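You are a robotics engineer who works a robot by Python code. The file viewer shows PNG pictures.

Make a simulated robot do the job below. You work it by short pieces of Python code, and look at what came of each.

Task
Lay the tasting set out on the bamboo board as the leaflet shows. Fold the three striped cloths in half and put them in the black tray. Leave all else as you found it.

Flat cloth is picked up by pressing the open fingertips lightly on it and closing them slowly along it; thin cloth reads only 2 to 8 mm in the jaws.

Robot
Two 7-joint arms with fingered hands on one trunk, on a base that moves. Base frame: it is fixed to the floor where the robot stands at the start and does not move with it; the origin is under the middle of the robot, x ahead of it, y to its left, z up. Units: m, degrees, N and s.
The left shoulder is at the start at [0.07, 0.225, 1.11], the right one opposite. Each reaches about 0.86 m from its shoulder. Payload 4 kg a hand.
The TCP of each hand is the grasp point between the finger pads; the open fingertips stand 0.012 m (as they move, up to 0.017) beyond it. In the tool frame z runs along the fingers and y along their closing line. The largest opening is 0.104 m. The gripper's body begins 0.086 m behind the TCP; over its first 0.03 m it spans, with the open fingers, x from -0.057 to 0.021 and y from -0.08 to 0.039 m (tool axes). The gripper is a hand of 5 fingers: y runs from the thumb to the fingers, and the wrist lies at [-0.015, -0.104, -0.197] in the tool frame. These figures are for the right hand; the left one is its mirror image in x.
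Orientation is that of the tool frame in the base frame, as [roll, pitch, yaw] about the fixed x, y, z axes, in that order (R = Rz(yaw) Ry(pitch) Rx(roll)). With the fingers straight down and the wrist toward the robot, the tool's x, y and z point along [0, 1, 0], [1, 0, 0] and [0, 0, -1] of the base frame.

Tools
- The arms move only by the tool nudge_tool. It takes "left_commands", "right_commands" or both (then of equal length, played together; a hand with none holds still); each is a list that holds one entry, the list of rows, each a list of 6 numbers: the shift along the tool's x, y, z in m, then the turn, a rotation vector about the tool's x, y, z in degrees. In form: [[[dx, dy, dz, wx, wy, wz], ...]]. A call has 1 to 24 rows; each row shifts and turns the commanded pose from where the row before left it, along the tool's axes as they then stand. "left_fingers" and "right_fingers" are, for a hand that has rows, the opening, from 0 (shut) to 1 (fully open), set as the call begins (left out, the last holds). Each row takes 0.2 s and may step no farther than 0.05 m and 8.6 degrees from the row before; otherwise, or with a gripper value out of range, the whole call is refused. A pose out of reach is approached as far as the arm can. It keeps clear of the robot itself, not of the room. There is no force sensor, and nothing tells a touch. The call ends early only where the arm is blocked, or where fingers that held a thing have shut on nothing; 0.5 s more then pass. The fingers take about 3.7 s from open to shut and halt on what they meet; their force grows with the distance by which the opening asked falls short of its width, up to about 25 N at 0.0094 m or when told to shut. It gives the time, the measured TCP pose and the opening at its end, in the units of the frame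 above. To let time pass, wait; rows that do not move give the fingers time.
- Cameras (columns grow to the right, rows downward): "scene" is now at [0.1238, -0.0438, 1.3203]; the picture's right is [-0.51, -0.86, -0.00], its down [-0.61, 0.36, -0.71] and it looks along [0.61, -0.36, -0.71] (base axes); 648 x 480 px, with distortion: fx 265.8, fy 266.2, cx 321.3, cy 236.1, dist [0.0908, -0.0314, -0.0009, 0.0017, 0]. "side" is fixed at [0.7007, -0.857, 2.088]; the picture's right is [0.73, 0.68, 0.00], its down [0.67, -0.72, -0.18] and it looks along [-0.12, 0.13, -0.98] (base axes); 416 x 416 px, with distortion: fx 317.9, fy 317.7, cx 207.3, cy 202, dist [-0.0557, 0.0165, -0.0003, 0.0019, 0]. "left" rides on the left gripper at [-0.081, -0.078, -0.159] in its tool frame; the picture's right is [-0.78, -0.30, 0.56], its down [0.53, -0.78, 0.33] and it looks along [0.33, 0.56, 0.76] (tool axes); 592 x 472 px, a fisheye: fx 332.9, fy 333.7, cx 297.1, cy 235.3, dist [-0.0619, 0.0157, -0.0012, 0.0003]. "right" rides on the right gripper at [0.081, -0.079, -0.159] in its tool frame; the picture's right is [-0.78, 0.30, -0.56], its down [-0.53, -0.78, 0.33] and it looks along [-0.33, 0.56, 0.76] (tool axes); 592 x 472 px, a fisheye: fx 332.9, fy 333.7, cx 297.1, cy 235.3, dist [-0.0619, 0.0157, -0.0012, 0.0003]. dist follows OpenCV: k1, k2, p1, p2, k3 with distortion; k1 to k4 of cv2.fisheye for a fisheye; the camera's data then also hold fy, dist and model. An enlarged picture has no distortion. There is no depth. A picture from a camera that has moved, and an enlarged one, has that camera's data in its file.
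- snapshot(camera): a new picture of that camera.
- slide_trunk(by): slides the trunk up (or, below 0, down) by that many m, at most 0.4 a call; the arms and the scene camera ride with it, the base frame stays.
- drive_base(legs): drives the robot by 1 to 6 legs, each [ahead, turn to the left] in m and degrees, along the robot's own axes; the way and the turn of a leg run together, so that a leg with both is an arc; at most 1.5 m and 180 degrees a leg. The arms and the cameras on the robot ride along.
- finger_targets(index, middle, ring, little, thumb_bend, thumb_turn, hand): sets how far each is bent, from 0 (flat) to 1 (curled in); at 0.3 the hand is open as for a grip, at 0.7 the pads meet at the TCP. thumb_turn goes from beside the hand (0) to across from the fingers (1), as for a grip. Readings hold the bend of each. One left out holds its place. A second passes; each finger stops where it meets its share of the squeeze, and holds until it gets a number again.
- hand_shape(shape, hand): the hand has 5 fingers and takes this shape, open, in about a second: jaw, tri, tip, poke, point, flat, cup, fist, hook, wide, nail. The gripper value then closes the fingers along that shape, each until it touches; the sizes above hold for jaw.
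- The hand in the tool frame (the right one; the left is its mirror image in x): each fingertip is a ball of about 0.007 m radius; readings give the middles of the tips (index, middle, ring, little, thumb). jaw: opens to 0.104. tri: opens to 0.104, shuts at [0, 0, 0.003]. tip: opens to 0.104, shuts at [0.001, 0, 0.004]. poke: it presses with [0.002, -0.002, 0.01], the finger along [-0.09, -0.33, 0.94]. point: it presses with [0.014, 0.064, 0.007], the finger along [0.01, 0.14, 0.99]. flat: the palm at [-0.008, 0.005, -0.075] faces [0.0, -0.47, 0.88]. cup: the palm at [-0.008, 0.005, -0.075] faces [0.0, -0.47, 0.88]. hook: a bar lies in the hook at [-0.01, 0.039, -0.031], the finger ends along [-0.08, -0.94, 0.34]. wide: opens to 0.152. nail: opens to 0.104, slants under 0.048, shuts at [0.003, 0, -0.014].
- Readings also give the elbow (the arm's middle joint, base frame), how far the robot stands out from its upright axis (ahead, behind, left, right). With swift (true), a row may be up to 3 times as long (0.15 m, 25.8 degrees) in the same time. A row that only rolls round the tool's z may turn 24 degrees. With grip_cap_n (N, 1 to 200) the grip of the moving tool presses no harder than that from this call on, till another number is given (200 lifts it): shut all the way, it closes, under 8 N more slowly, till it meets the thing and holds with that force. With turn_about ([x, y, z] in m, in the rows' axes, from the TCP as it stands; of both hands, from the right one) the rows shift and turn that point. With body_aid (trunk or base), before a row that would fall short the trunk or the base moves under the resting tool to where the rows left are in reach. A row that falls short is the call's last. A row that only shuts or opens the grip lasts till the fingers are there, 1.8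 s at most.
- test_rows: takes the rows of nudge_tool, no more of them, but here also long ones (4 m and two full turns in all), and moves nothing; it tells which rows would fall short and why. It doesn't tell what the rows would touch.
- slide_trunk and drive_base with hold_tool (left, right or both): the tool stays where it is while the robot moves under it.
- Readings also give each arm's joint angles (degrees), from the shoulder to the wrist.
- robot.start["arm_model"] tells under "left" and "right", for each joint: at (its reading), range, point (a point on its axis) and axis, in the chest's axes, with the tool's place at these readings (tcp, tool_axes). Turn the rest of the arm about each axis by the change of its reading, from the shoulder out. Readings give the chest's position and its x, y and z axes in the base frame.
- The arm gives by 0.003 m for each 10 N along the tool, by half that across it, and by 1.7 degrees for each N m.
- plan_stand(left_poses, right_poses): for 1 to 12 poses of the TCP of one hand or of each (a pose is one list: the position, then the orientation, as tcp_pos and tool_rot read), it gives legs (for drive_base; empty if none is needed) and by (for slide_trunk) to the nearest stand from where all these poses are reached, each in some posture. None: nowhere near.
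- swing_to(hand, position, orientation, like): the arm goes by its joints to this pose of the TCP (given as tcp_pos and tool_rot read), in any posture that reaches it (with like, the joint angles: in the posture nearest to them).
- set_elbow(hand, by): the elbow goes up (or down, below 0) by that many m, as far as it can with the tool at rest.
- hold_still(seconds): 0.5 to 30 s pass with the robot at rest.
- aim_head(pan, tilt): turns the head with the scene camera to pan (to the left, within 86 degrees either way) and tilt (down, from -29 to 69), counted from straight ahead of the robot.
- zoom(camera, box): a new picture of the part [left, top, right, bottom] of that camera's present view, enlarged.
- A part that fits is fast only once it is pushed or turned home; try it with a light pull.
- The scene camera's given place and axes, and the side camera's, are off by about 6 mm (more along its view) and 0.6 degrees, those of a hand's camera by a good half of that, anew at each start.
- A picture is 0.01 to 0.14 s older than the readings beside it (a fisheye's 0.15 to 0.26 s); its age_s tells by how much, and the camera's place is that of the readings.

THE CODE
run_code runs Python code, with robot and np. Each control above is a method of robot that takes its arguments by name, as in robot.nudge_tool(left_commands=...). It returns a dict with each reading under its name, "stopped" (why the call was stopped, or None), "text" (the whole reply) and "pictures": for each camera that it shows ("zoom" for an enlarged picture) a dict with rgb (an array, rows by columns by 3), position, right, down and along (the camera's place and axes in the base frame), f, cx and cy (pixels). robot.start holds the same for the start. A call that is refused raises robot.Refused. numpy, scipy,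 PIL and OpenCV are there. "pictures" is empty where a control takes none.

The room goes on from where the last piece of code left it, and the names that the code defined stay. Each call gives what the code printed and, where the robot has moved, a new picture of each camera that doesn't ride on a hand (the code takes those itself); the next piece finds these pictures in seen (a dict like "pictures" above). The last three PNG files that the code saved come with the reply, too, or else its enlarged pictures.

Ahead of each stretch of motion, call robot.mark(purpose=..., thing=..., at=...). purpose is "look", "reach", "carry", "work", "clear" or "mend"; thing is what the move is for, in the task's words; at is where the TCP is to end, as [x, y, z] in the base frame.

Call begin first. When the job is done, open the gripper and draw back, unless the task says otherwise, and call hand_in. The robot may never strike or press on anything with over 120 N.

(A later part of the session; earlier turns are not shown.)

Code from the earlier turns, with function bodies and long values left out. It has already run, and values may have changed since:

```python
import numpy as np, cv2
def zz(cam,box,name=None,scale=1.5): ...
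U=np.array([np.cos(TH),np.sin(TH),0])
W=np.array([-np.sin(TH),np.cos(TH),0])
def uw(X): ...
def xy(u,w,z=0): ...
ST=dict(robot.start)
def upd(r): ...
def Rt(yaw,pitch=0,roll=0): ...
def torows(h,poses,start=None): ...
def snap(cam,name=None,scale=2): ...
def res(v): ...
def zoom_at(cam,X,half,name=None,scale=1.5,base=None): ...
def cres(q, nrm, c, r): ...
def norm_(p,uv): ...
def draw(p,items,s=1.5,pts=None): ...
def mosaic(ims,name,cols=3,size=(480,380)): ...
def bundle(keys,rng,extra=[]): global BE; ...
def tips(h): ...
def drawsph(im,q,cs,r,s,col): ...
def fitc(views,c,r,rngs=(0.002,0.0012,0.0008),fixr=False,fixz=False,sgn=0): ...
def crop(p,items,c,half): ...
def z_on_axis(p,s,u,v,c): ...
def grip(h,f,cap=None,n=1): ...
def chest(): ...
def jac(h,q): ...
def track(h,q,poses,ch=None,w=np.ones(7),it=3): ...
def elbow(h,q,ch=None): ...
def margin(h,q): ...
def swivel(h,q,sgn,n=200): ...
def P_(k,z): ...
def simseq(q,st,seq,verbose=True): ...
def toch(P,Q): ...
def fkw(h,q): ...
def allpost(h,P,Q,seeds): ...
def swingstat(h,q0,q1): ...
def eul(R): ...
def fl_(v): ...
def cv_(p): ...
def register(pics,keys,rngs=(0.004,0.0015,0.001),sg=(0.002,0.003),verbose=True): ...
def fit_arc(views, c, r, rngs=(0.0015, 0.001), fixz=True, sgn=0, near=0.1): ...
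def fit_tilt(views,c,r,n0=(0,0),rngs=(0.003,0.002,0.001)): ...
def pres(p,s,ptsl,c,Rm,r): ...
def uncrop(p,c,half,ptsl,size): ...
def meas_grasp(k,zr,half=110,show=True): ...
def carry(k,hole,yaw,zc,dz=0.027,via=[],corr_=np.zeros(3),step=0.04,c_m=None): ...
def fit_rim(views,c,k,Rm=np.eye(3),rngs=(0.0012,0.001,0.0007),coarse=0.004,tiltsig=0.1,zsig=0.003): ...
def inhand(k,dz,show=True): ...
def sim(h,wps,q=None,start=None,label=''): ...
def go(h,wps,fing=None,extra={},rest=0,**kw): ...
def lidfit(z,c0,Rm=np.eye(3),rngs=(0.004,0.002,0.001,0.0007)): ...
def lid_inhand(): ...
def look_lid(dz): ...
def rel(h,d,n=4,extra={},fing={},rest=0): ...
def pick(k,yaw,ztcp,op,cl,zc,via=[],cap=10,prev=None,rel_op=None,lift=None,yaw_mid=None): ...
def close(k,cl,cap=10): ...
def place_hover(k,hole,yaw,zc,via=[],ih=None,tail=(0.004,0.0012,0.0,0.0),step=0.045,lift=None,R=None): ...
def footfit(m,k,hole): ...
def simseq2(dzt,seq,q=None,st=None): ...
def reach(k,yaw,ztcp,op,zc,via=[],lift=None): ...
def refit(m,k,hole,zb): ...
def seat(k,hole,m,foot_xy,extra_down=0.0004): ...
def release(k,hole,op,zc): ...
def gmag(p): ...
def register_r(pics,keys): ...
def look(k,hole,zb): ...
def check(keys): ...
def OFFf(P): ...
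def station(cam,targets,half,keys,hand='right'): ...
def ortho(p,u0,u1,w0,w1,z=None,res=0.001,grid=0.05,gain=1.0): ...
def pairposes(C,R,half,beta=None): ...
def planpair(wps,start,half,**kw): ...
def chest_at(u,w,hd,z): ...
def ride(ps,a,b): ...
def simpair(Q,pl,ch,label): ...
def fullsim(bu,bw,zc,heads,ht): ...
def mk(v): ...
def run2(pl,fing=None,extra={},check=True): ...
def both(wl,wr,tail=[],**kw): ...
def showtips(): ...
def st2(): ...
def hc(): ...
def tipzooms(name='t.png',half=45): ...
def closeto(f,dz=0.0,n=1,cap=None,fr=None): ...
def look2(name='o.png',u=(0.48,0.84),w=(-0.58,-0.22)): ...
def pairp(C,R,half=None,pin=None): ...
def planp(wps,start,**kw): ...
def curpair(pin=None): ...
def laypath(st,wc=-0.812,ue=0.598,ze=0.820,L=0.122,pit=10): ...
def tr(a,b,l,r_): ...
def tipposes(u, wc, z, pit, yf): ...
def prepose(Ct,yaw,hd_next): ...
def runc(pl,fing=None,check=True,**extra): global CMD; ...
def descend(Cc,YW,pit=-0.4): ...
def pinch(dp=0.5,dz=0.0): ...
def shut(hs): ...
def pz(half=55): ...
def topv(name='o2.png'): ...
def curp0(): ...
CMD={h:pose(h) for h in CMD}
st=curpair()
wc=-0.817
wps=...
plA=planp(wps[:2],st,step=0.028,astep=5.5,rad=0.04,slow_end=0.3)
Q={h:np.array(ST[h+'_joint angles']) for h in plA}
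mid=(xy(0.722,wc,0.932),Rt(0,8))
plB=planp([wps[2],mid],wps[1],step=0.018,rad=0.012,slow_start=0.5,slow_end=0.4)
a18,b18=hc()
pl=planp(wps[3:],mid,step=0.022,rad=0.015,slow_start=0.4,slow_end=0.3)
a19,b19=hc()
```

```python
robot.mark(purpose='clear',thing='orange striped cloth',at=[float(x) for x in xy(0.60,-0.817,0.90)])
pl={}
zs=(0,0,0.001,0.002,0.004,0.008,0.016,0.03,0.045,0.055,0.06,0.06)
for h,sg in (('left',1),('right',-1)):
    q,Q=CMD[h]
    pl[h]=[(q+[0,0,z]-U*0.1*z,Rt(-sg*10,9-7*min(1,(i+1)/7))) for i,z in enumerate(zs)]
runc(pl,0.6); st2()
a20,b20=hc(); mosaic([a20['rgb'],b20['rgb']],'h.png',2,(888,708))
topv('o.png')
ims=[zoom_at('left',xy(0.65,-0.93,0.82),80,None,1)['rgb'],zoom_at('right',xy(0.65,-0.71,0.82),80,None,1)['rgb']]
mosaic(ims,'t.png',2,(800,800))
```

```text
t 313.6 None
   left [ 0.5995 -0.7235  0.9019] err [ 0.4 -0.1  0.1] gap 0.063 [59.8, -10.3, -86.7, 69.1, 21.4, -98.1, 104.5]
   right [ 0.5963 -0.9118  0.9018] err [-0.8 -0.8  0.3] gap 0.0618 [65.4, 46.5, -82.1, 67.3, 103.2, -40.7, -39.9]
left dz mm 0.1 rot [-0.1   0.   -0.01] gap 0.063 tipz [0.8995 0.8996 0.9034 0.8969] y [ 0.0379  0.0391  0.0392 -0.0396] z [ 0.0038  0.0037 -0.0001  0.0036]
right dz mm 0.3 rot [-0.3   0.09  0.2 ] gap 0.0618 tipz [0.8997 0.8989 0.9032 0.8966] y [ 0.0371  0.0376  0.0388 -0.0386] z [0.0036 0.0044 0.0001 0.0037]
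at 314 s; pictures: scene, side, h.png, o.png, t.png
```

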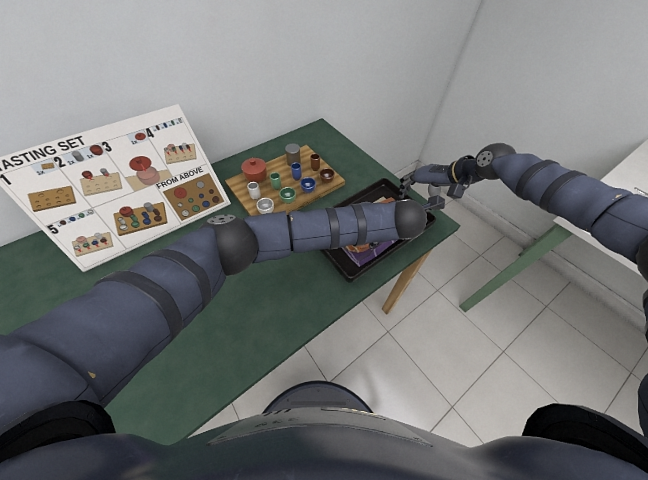

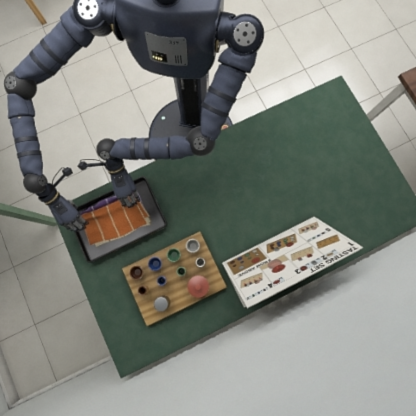

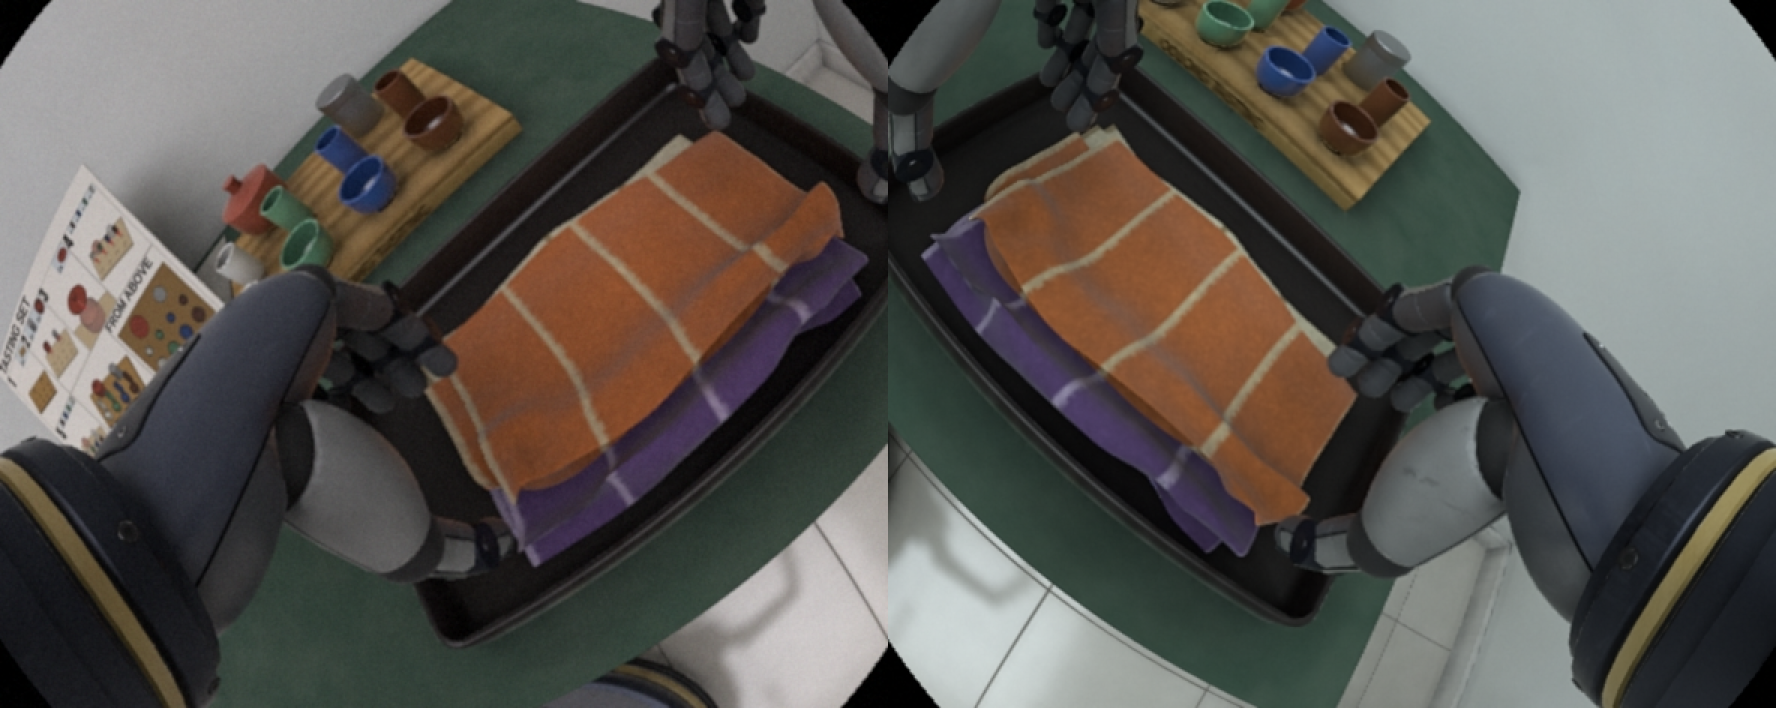

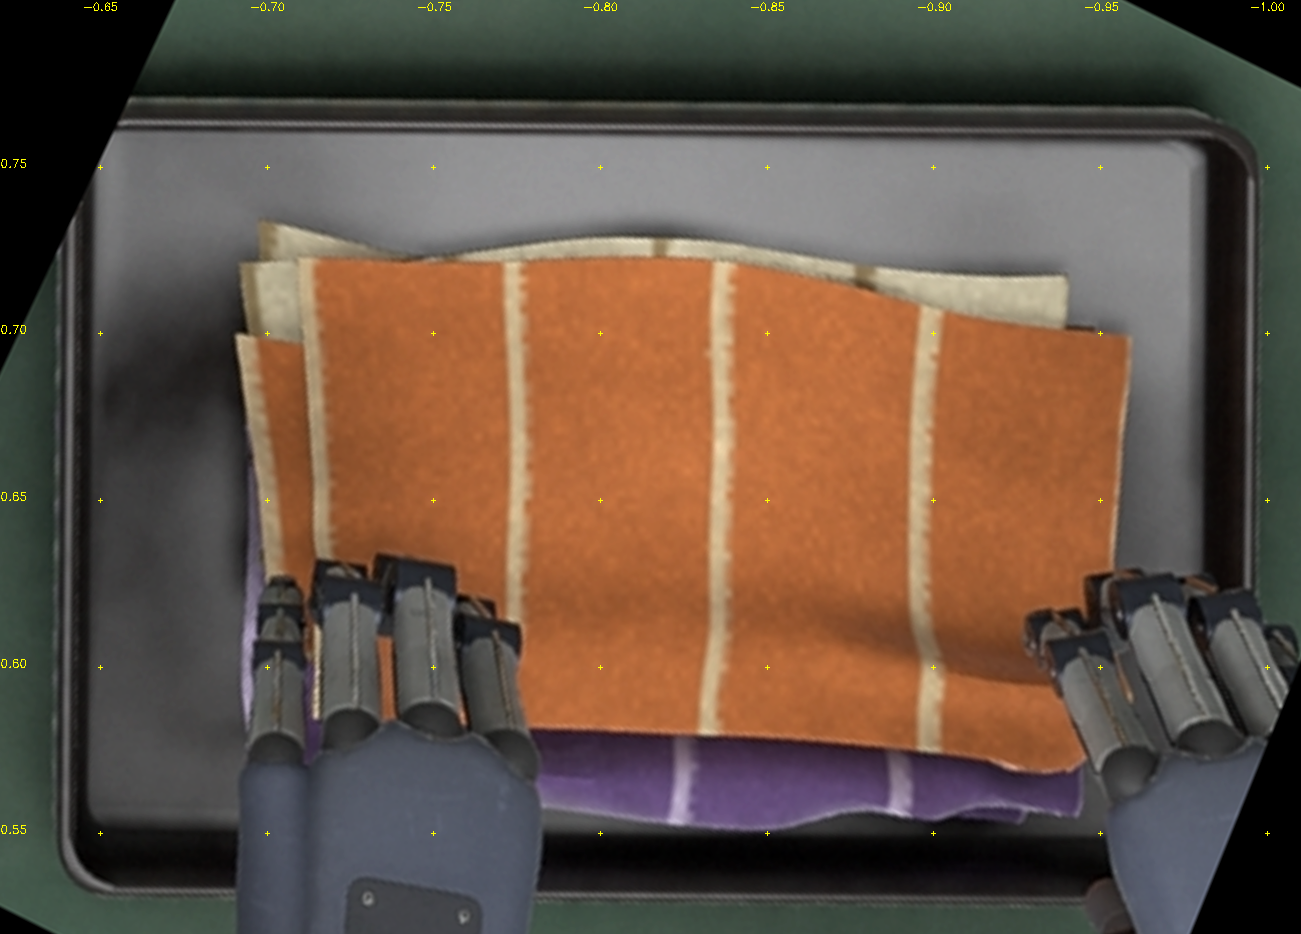

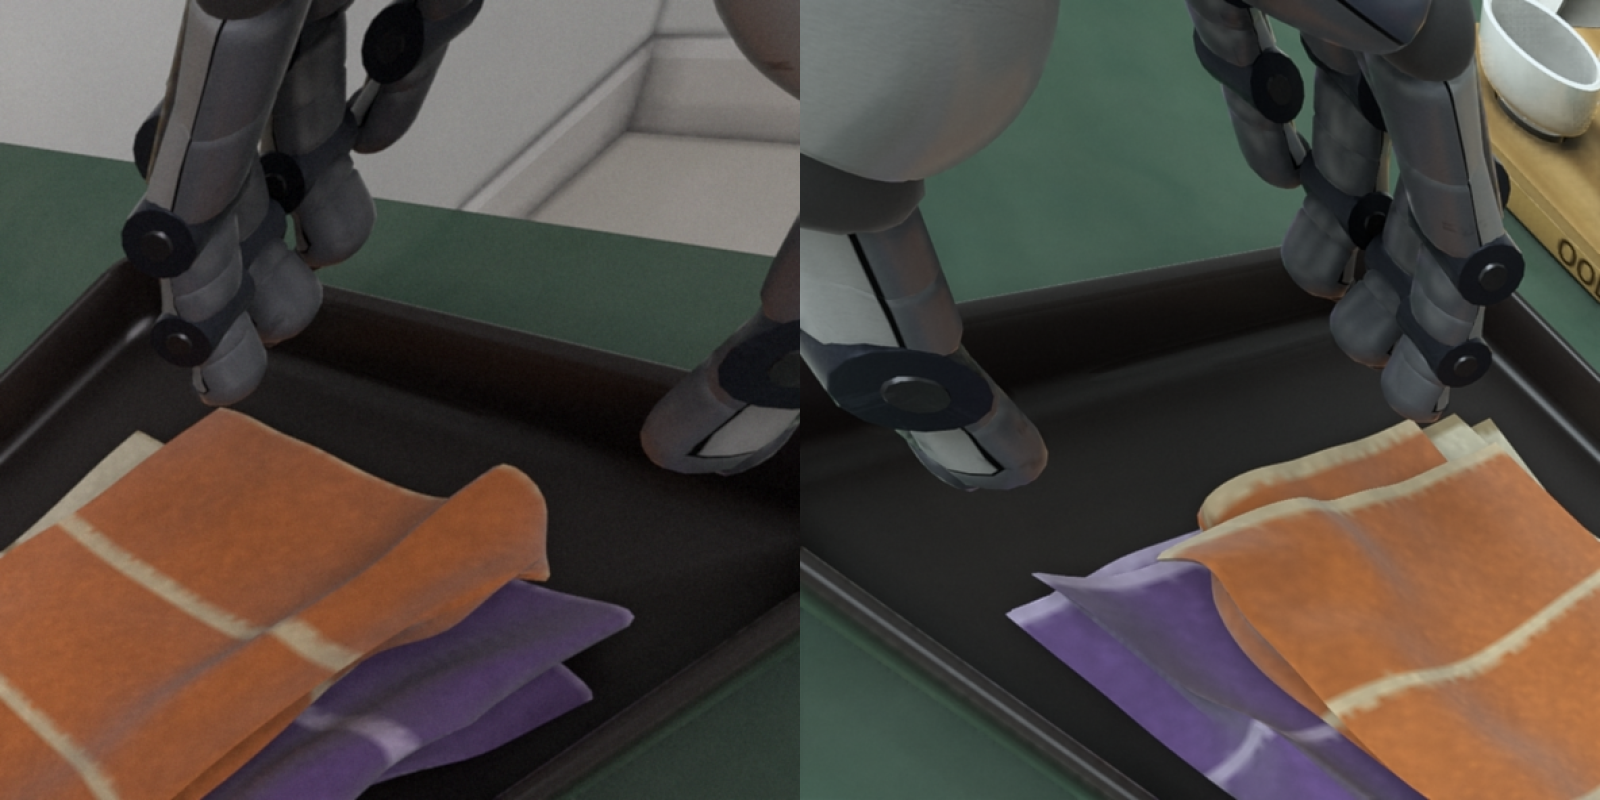

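```python
for n,l,r_ in (('foldL',(606,447),(138,290)),('foldM',(696,364),(213,368)),('crestR',(758,247),(335,427)),('foldR',(783,270),(315,452)),('hemL',(503,287),(286,190)),('hemM',(568,222),(348,250)),('hemR',(650,168),(412,320)),('endL',(518,503),(85,217)),('endR top',(822,183),(420,498)),('endR fold',(843,236),(370,522))):
    print(n,*tr(a20,b20,l,r_))
sz=zoom_at('scene',xy(0.60,-0.76,0.82),40,'z.png',2)
```

```text
foldL [ 0.5908 -0.7574  0.8186] 0.002
foldM [ 0.5873 -0.8184  0.8266] 0.0006
crestR [ 0.6034 -0.8846  0.836 ] 0.0
foldR [ 0.5844 -0.8829  0.8383] 0.0005
hemL [ 0.7231 -0.766   0.8091] 0.0
hemM [ 0.7188 -0.8272  0.8141] 0.0021
hemR [ 0.6939 -0.8865  0.8309] 0.0001
endL [ 0.5918 -0.7062  0.8315] 0.0018
endR top [ 0.5991 -0.9414  0.8401] 0.0006
endR fold [ 0.5747 -0.9274  0.8304] 0.0011
at 314 s; pictures: z.png
```

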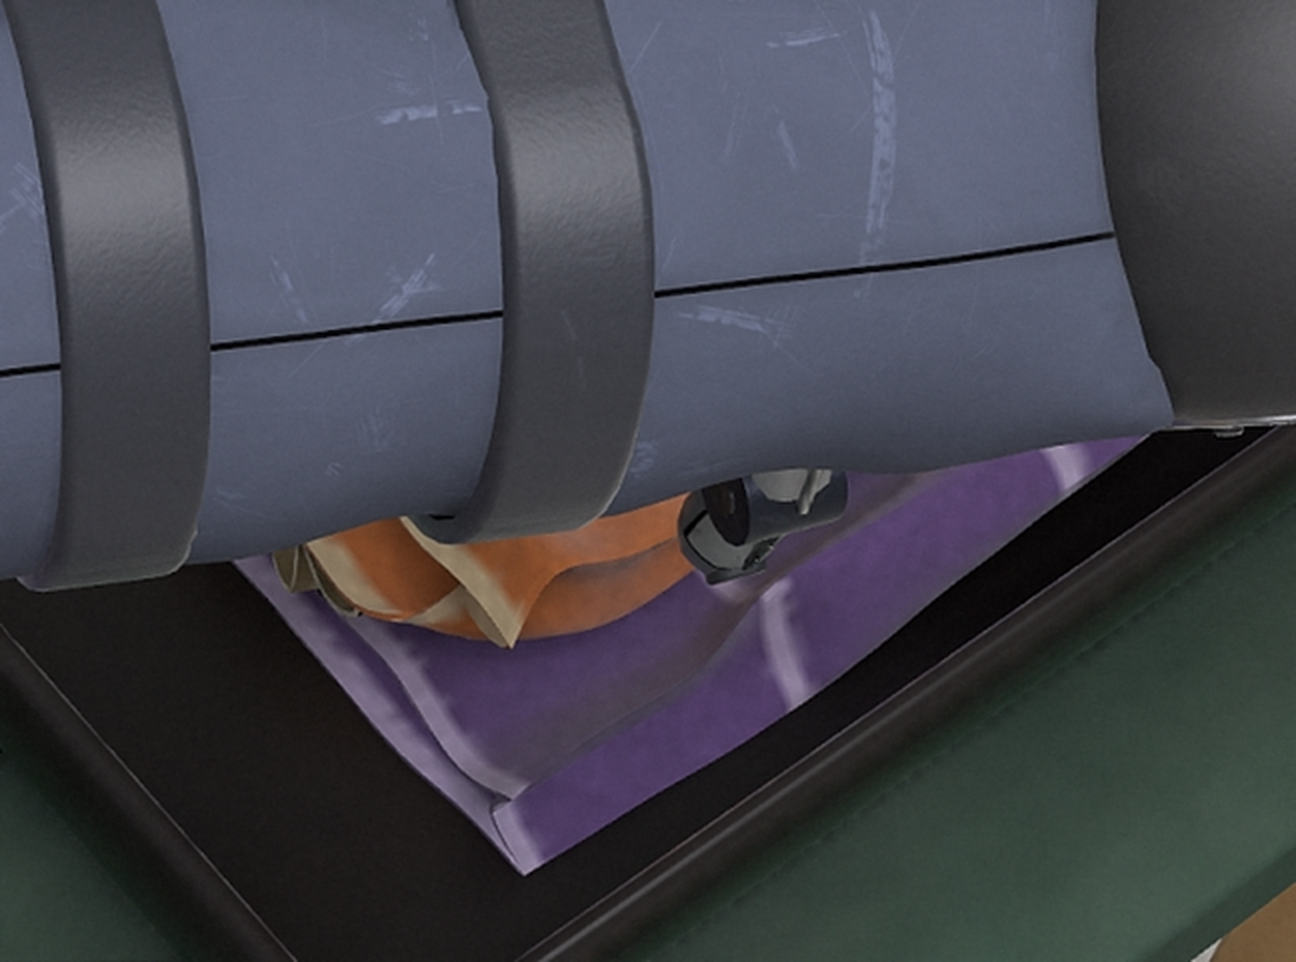

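```python
gl=xy(0.63,-0.45,0.97); gr=xy(0.43,-0.78,0.97)
pl=both([(CMD['left'][0]+[0,0,0.04]+W*0.05,Rt(-14,2)),(gl,Rt(-37,5))],[(CMD['right'][0]+[0,0,0.04]-U*0.035+W*0.02,Rt(2,2)),(gr,Rt(-25,5))],step=0.04)
Q={h:np.array(ST[h+'_joint angles']) for h in pl}; simpair(Q,pl,chest(),'back'); print(len(pl['left']))
robot.mark(purpose='clear',thing='three striped cloths in the black tray',at=[float(x) for x in gr])
runc(pl,1.0)
r=upd(robot.hold_still(seconds=1.5))
topv('o.png'); sz=zoom_at('scene',xy(0.65,-0.815,0.82),55,'z.png',2); sb=zoom_at('scene',xy(0.97,-0.70,0.86),62,'z2.png',2)
```

```text
back l err 0.0000 [ 62.  45. -94. 142.  17. -95.  94.] el [ 0.75 -0.13  1.16] margin j4 2
back r err 0.0001 [ 62.  80. -89. 135.  29. -50.  64.] el [ 0.03 -0.83  1.24] margin j4 9
10
t 316.7 None
   left [ 0.6297 -0.4501  0.9698] err [-0.3 -0.1 -0.2] gap 0.0978 [65.4, 44.8, -97.3, 141.6, 18.4, -94.7, 97.1]
   right [ 0.4295 -0.7801  0.97  ] err [-0.5 -0.1  0. ] gap 0.0972 [58.1, 80.0, -84.6, 135.0, 28.8, -50.5, 63.9]
at 321 s; pictures: scene, side, o.png, z.png, z2.png
```

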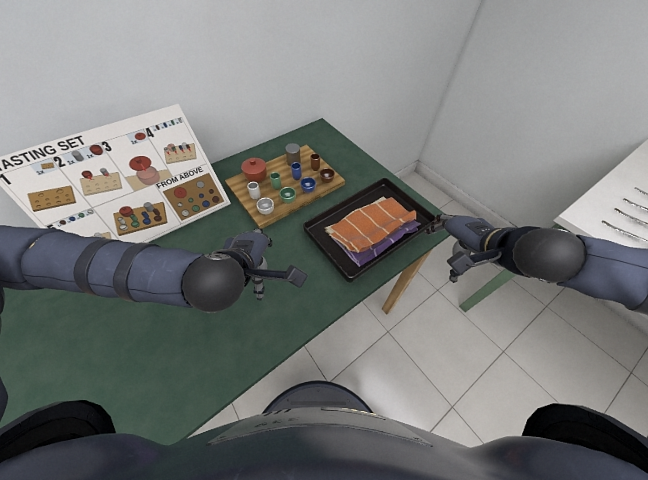

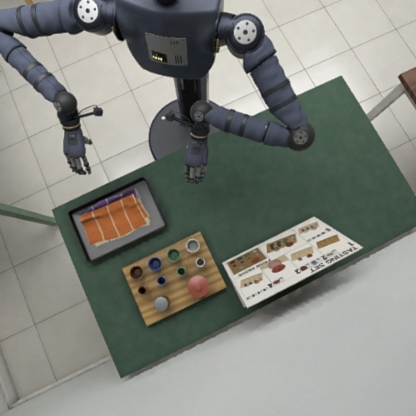

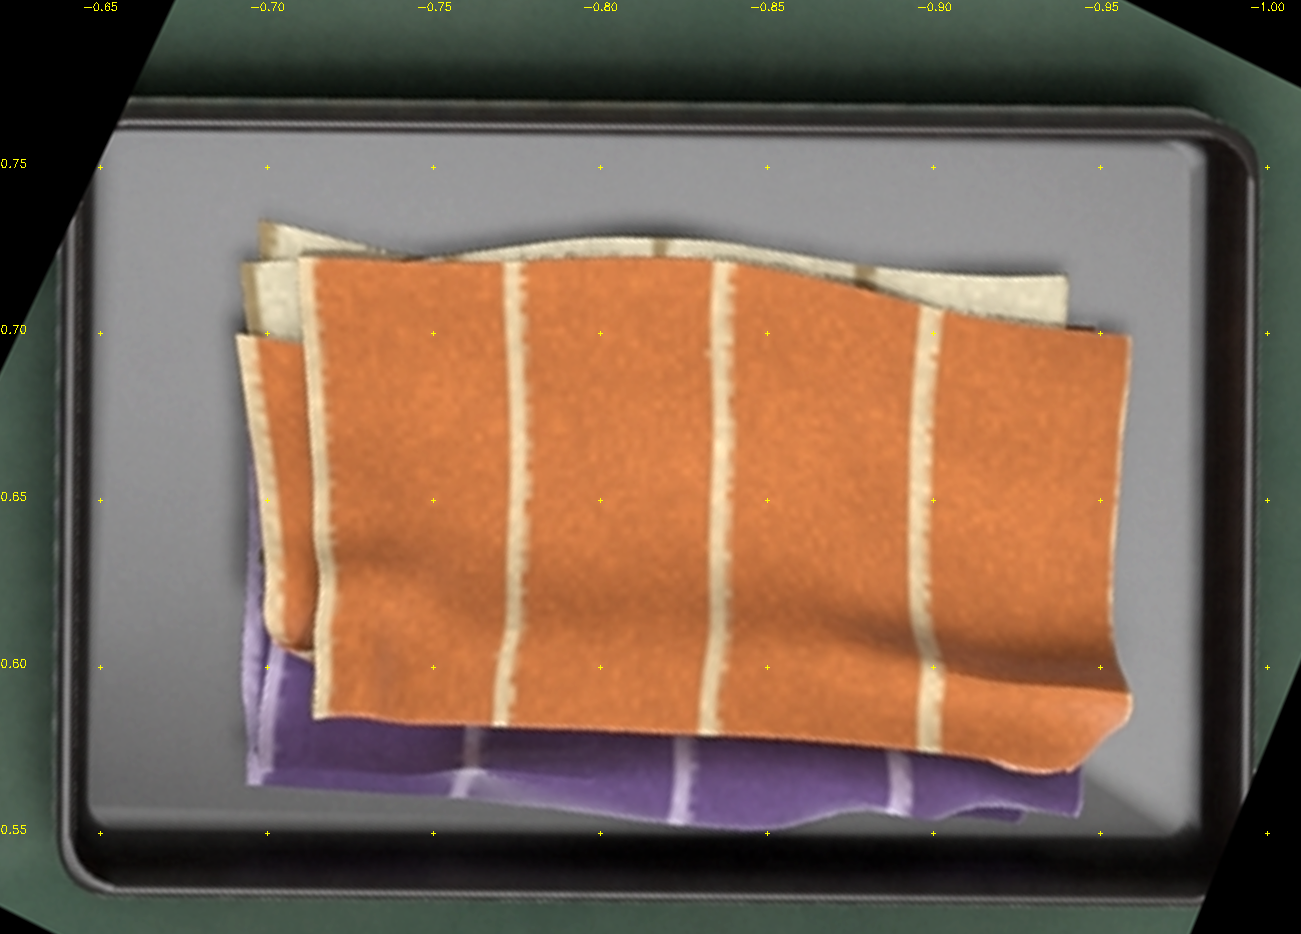

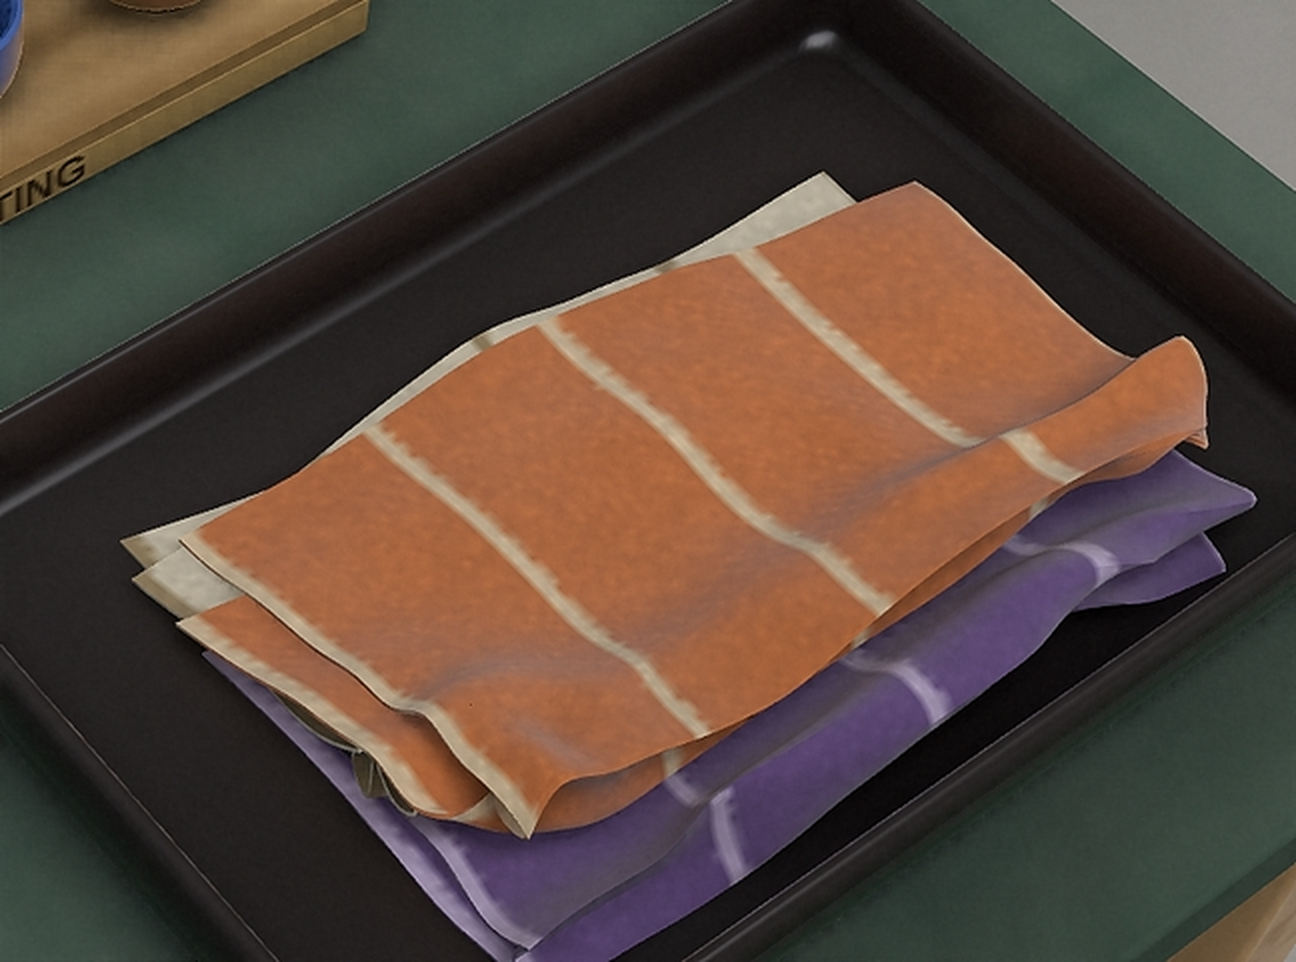

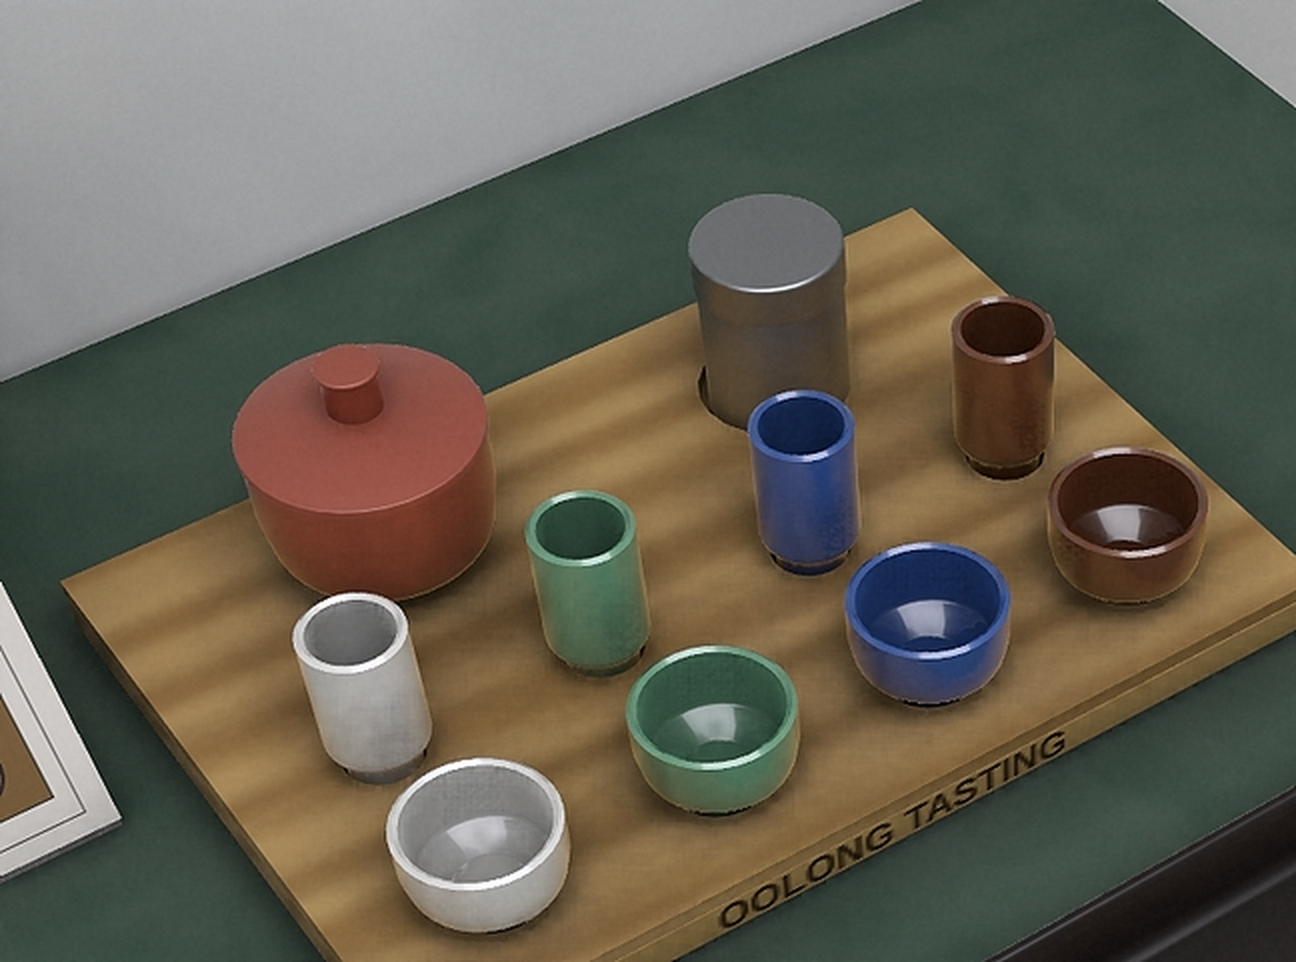

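```python
lf=zz('scene',[150,165,240,232],None,1); bd=zoom_at('side',xy(0.97,-0.705,0.84),52,None,1)
top=ortho(bd,0.82,1.12,-0.92,-0.49,z=0.85,res=0.0006,grid=0)
mosaic([lf['rgb'],top],'f.png',2,(760,560))
s0=robot.start['pictures']['side']['rgb']; s1=snap('side')['rgb']
mosaic([cv2.resize(s0,None,fx=2,fy=2),cv2.resize(s1,None,fx=2,fy=2)],'g.png',2,(832,832))
```

```text
at 325 s; pictures: f.png, g.png
```

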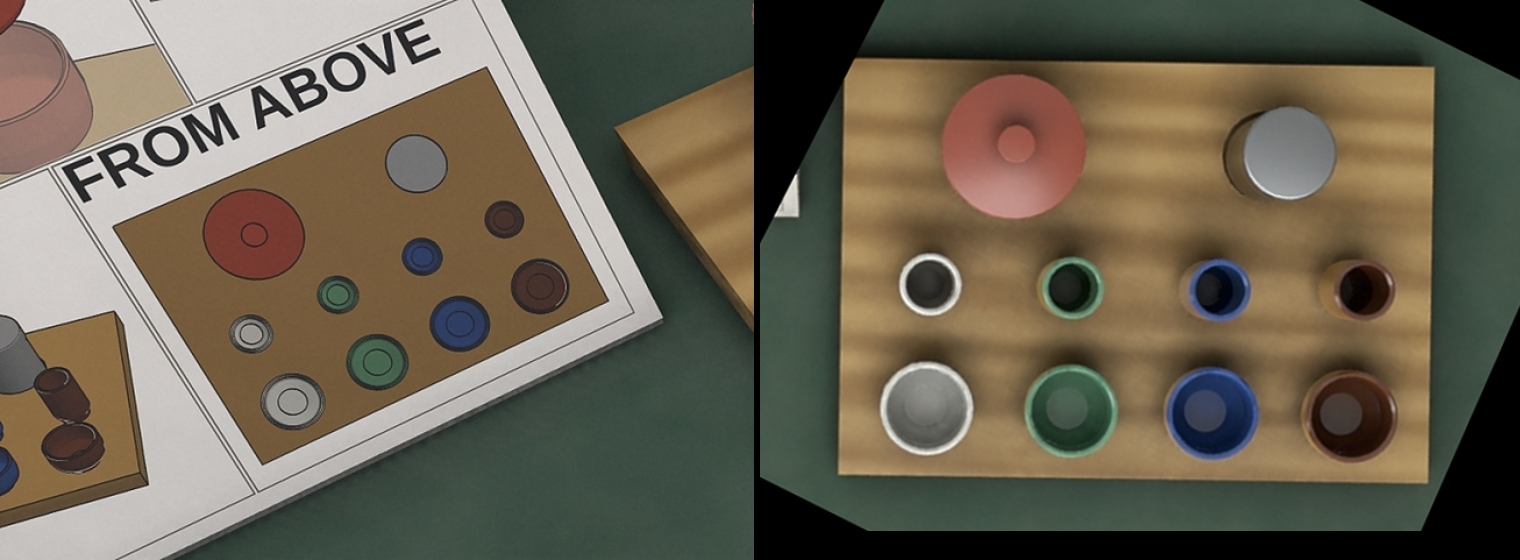

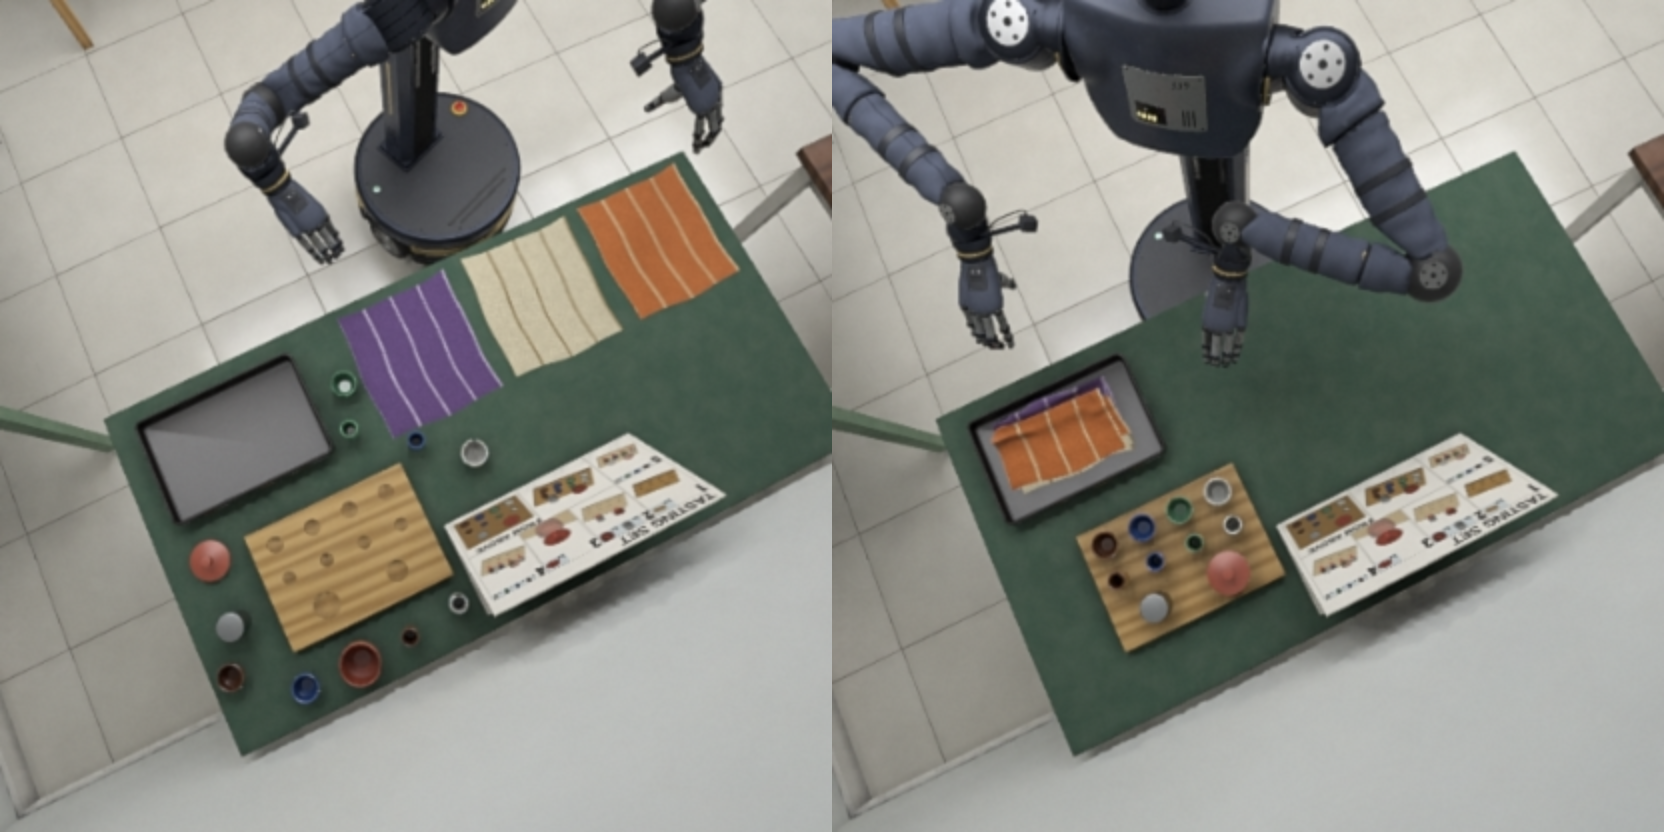

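Request:
hand_in()

```text
Handed in.
```

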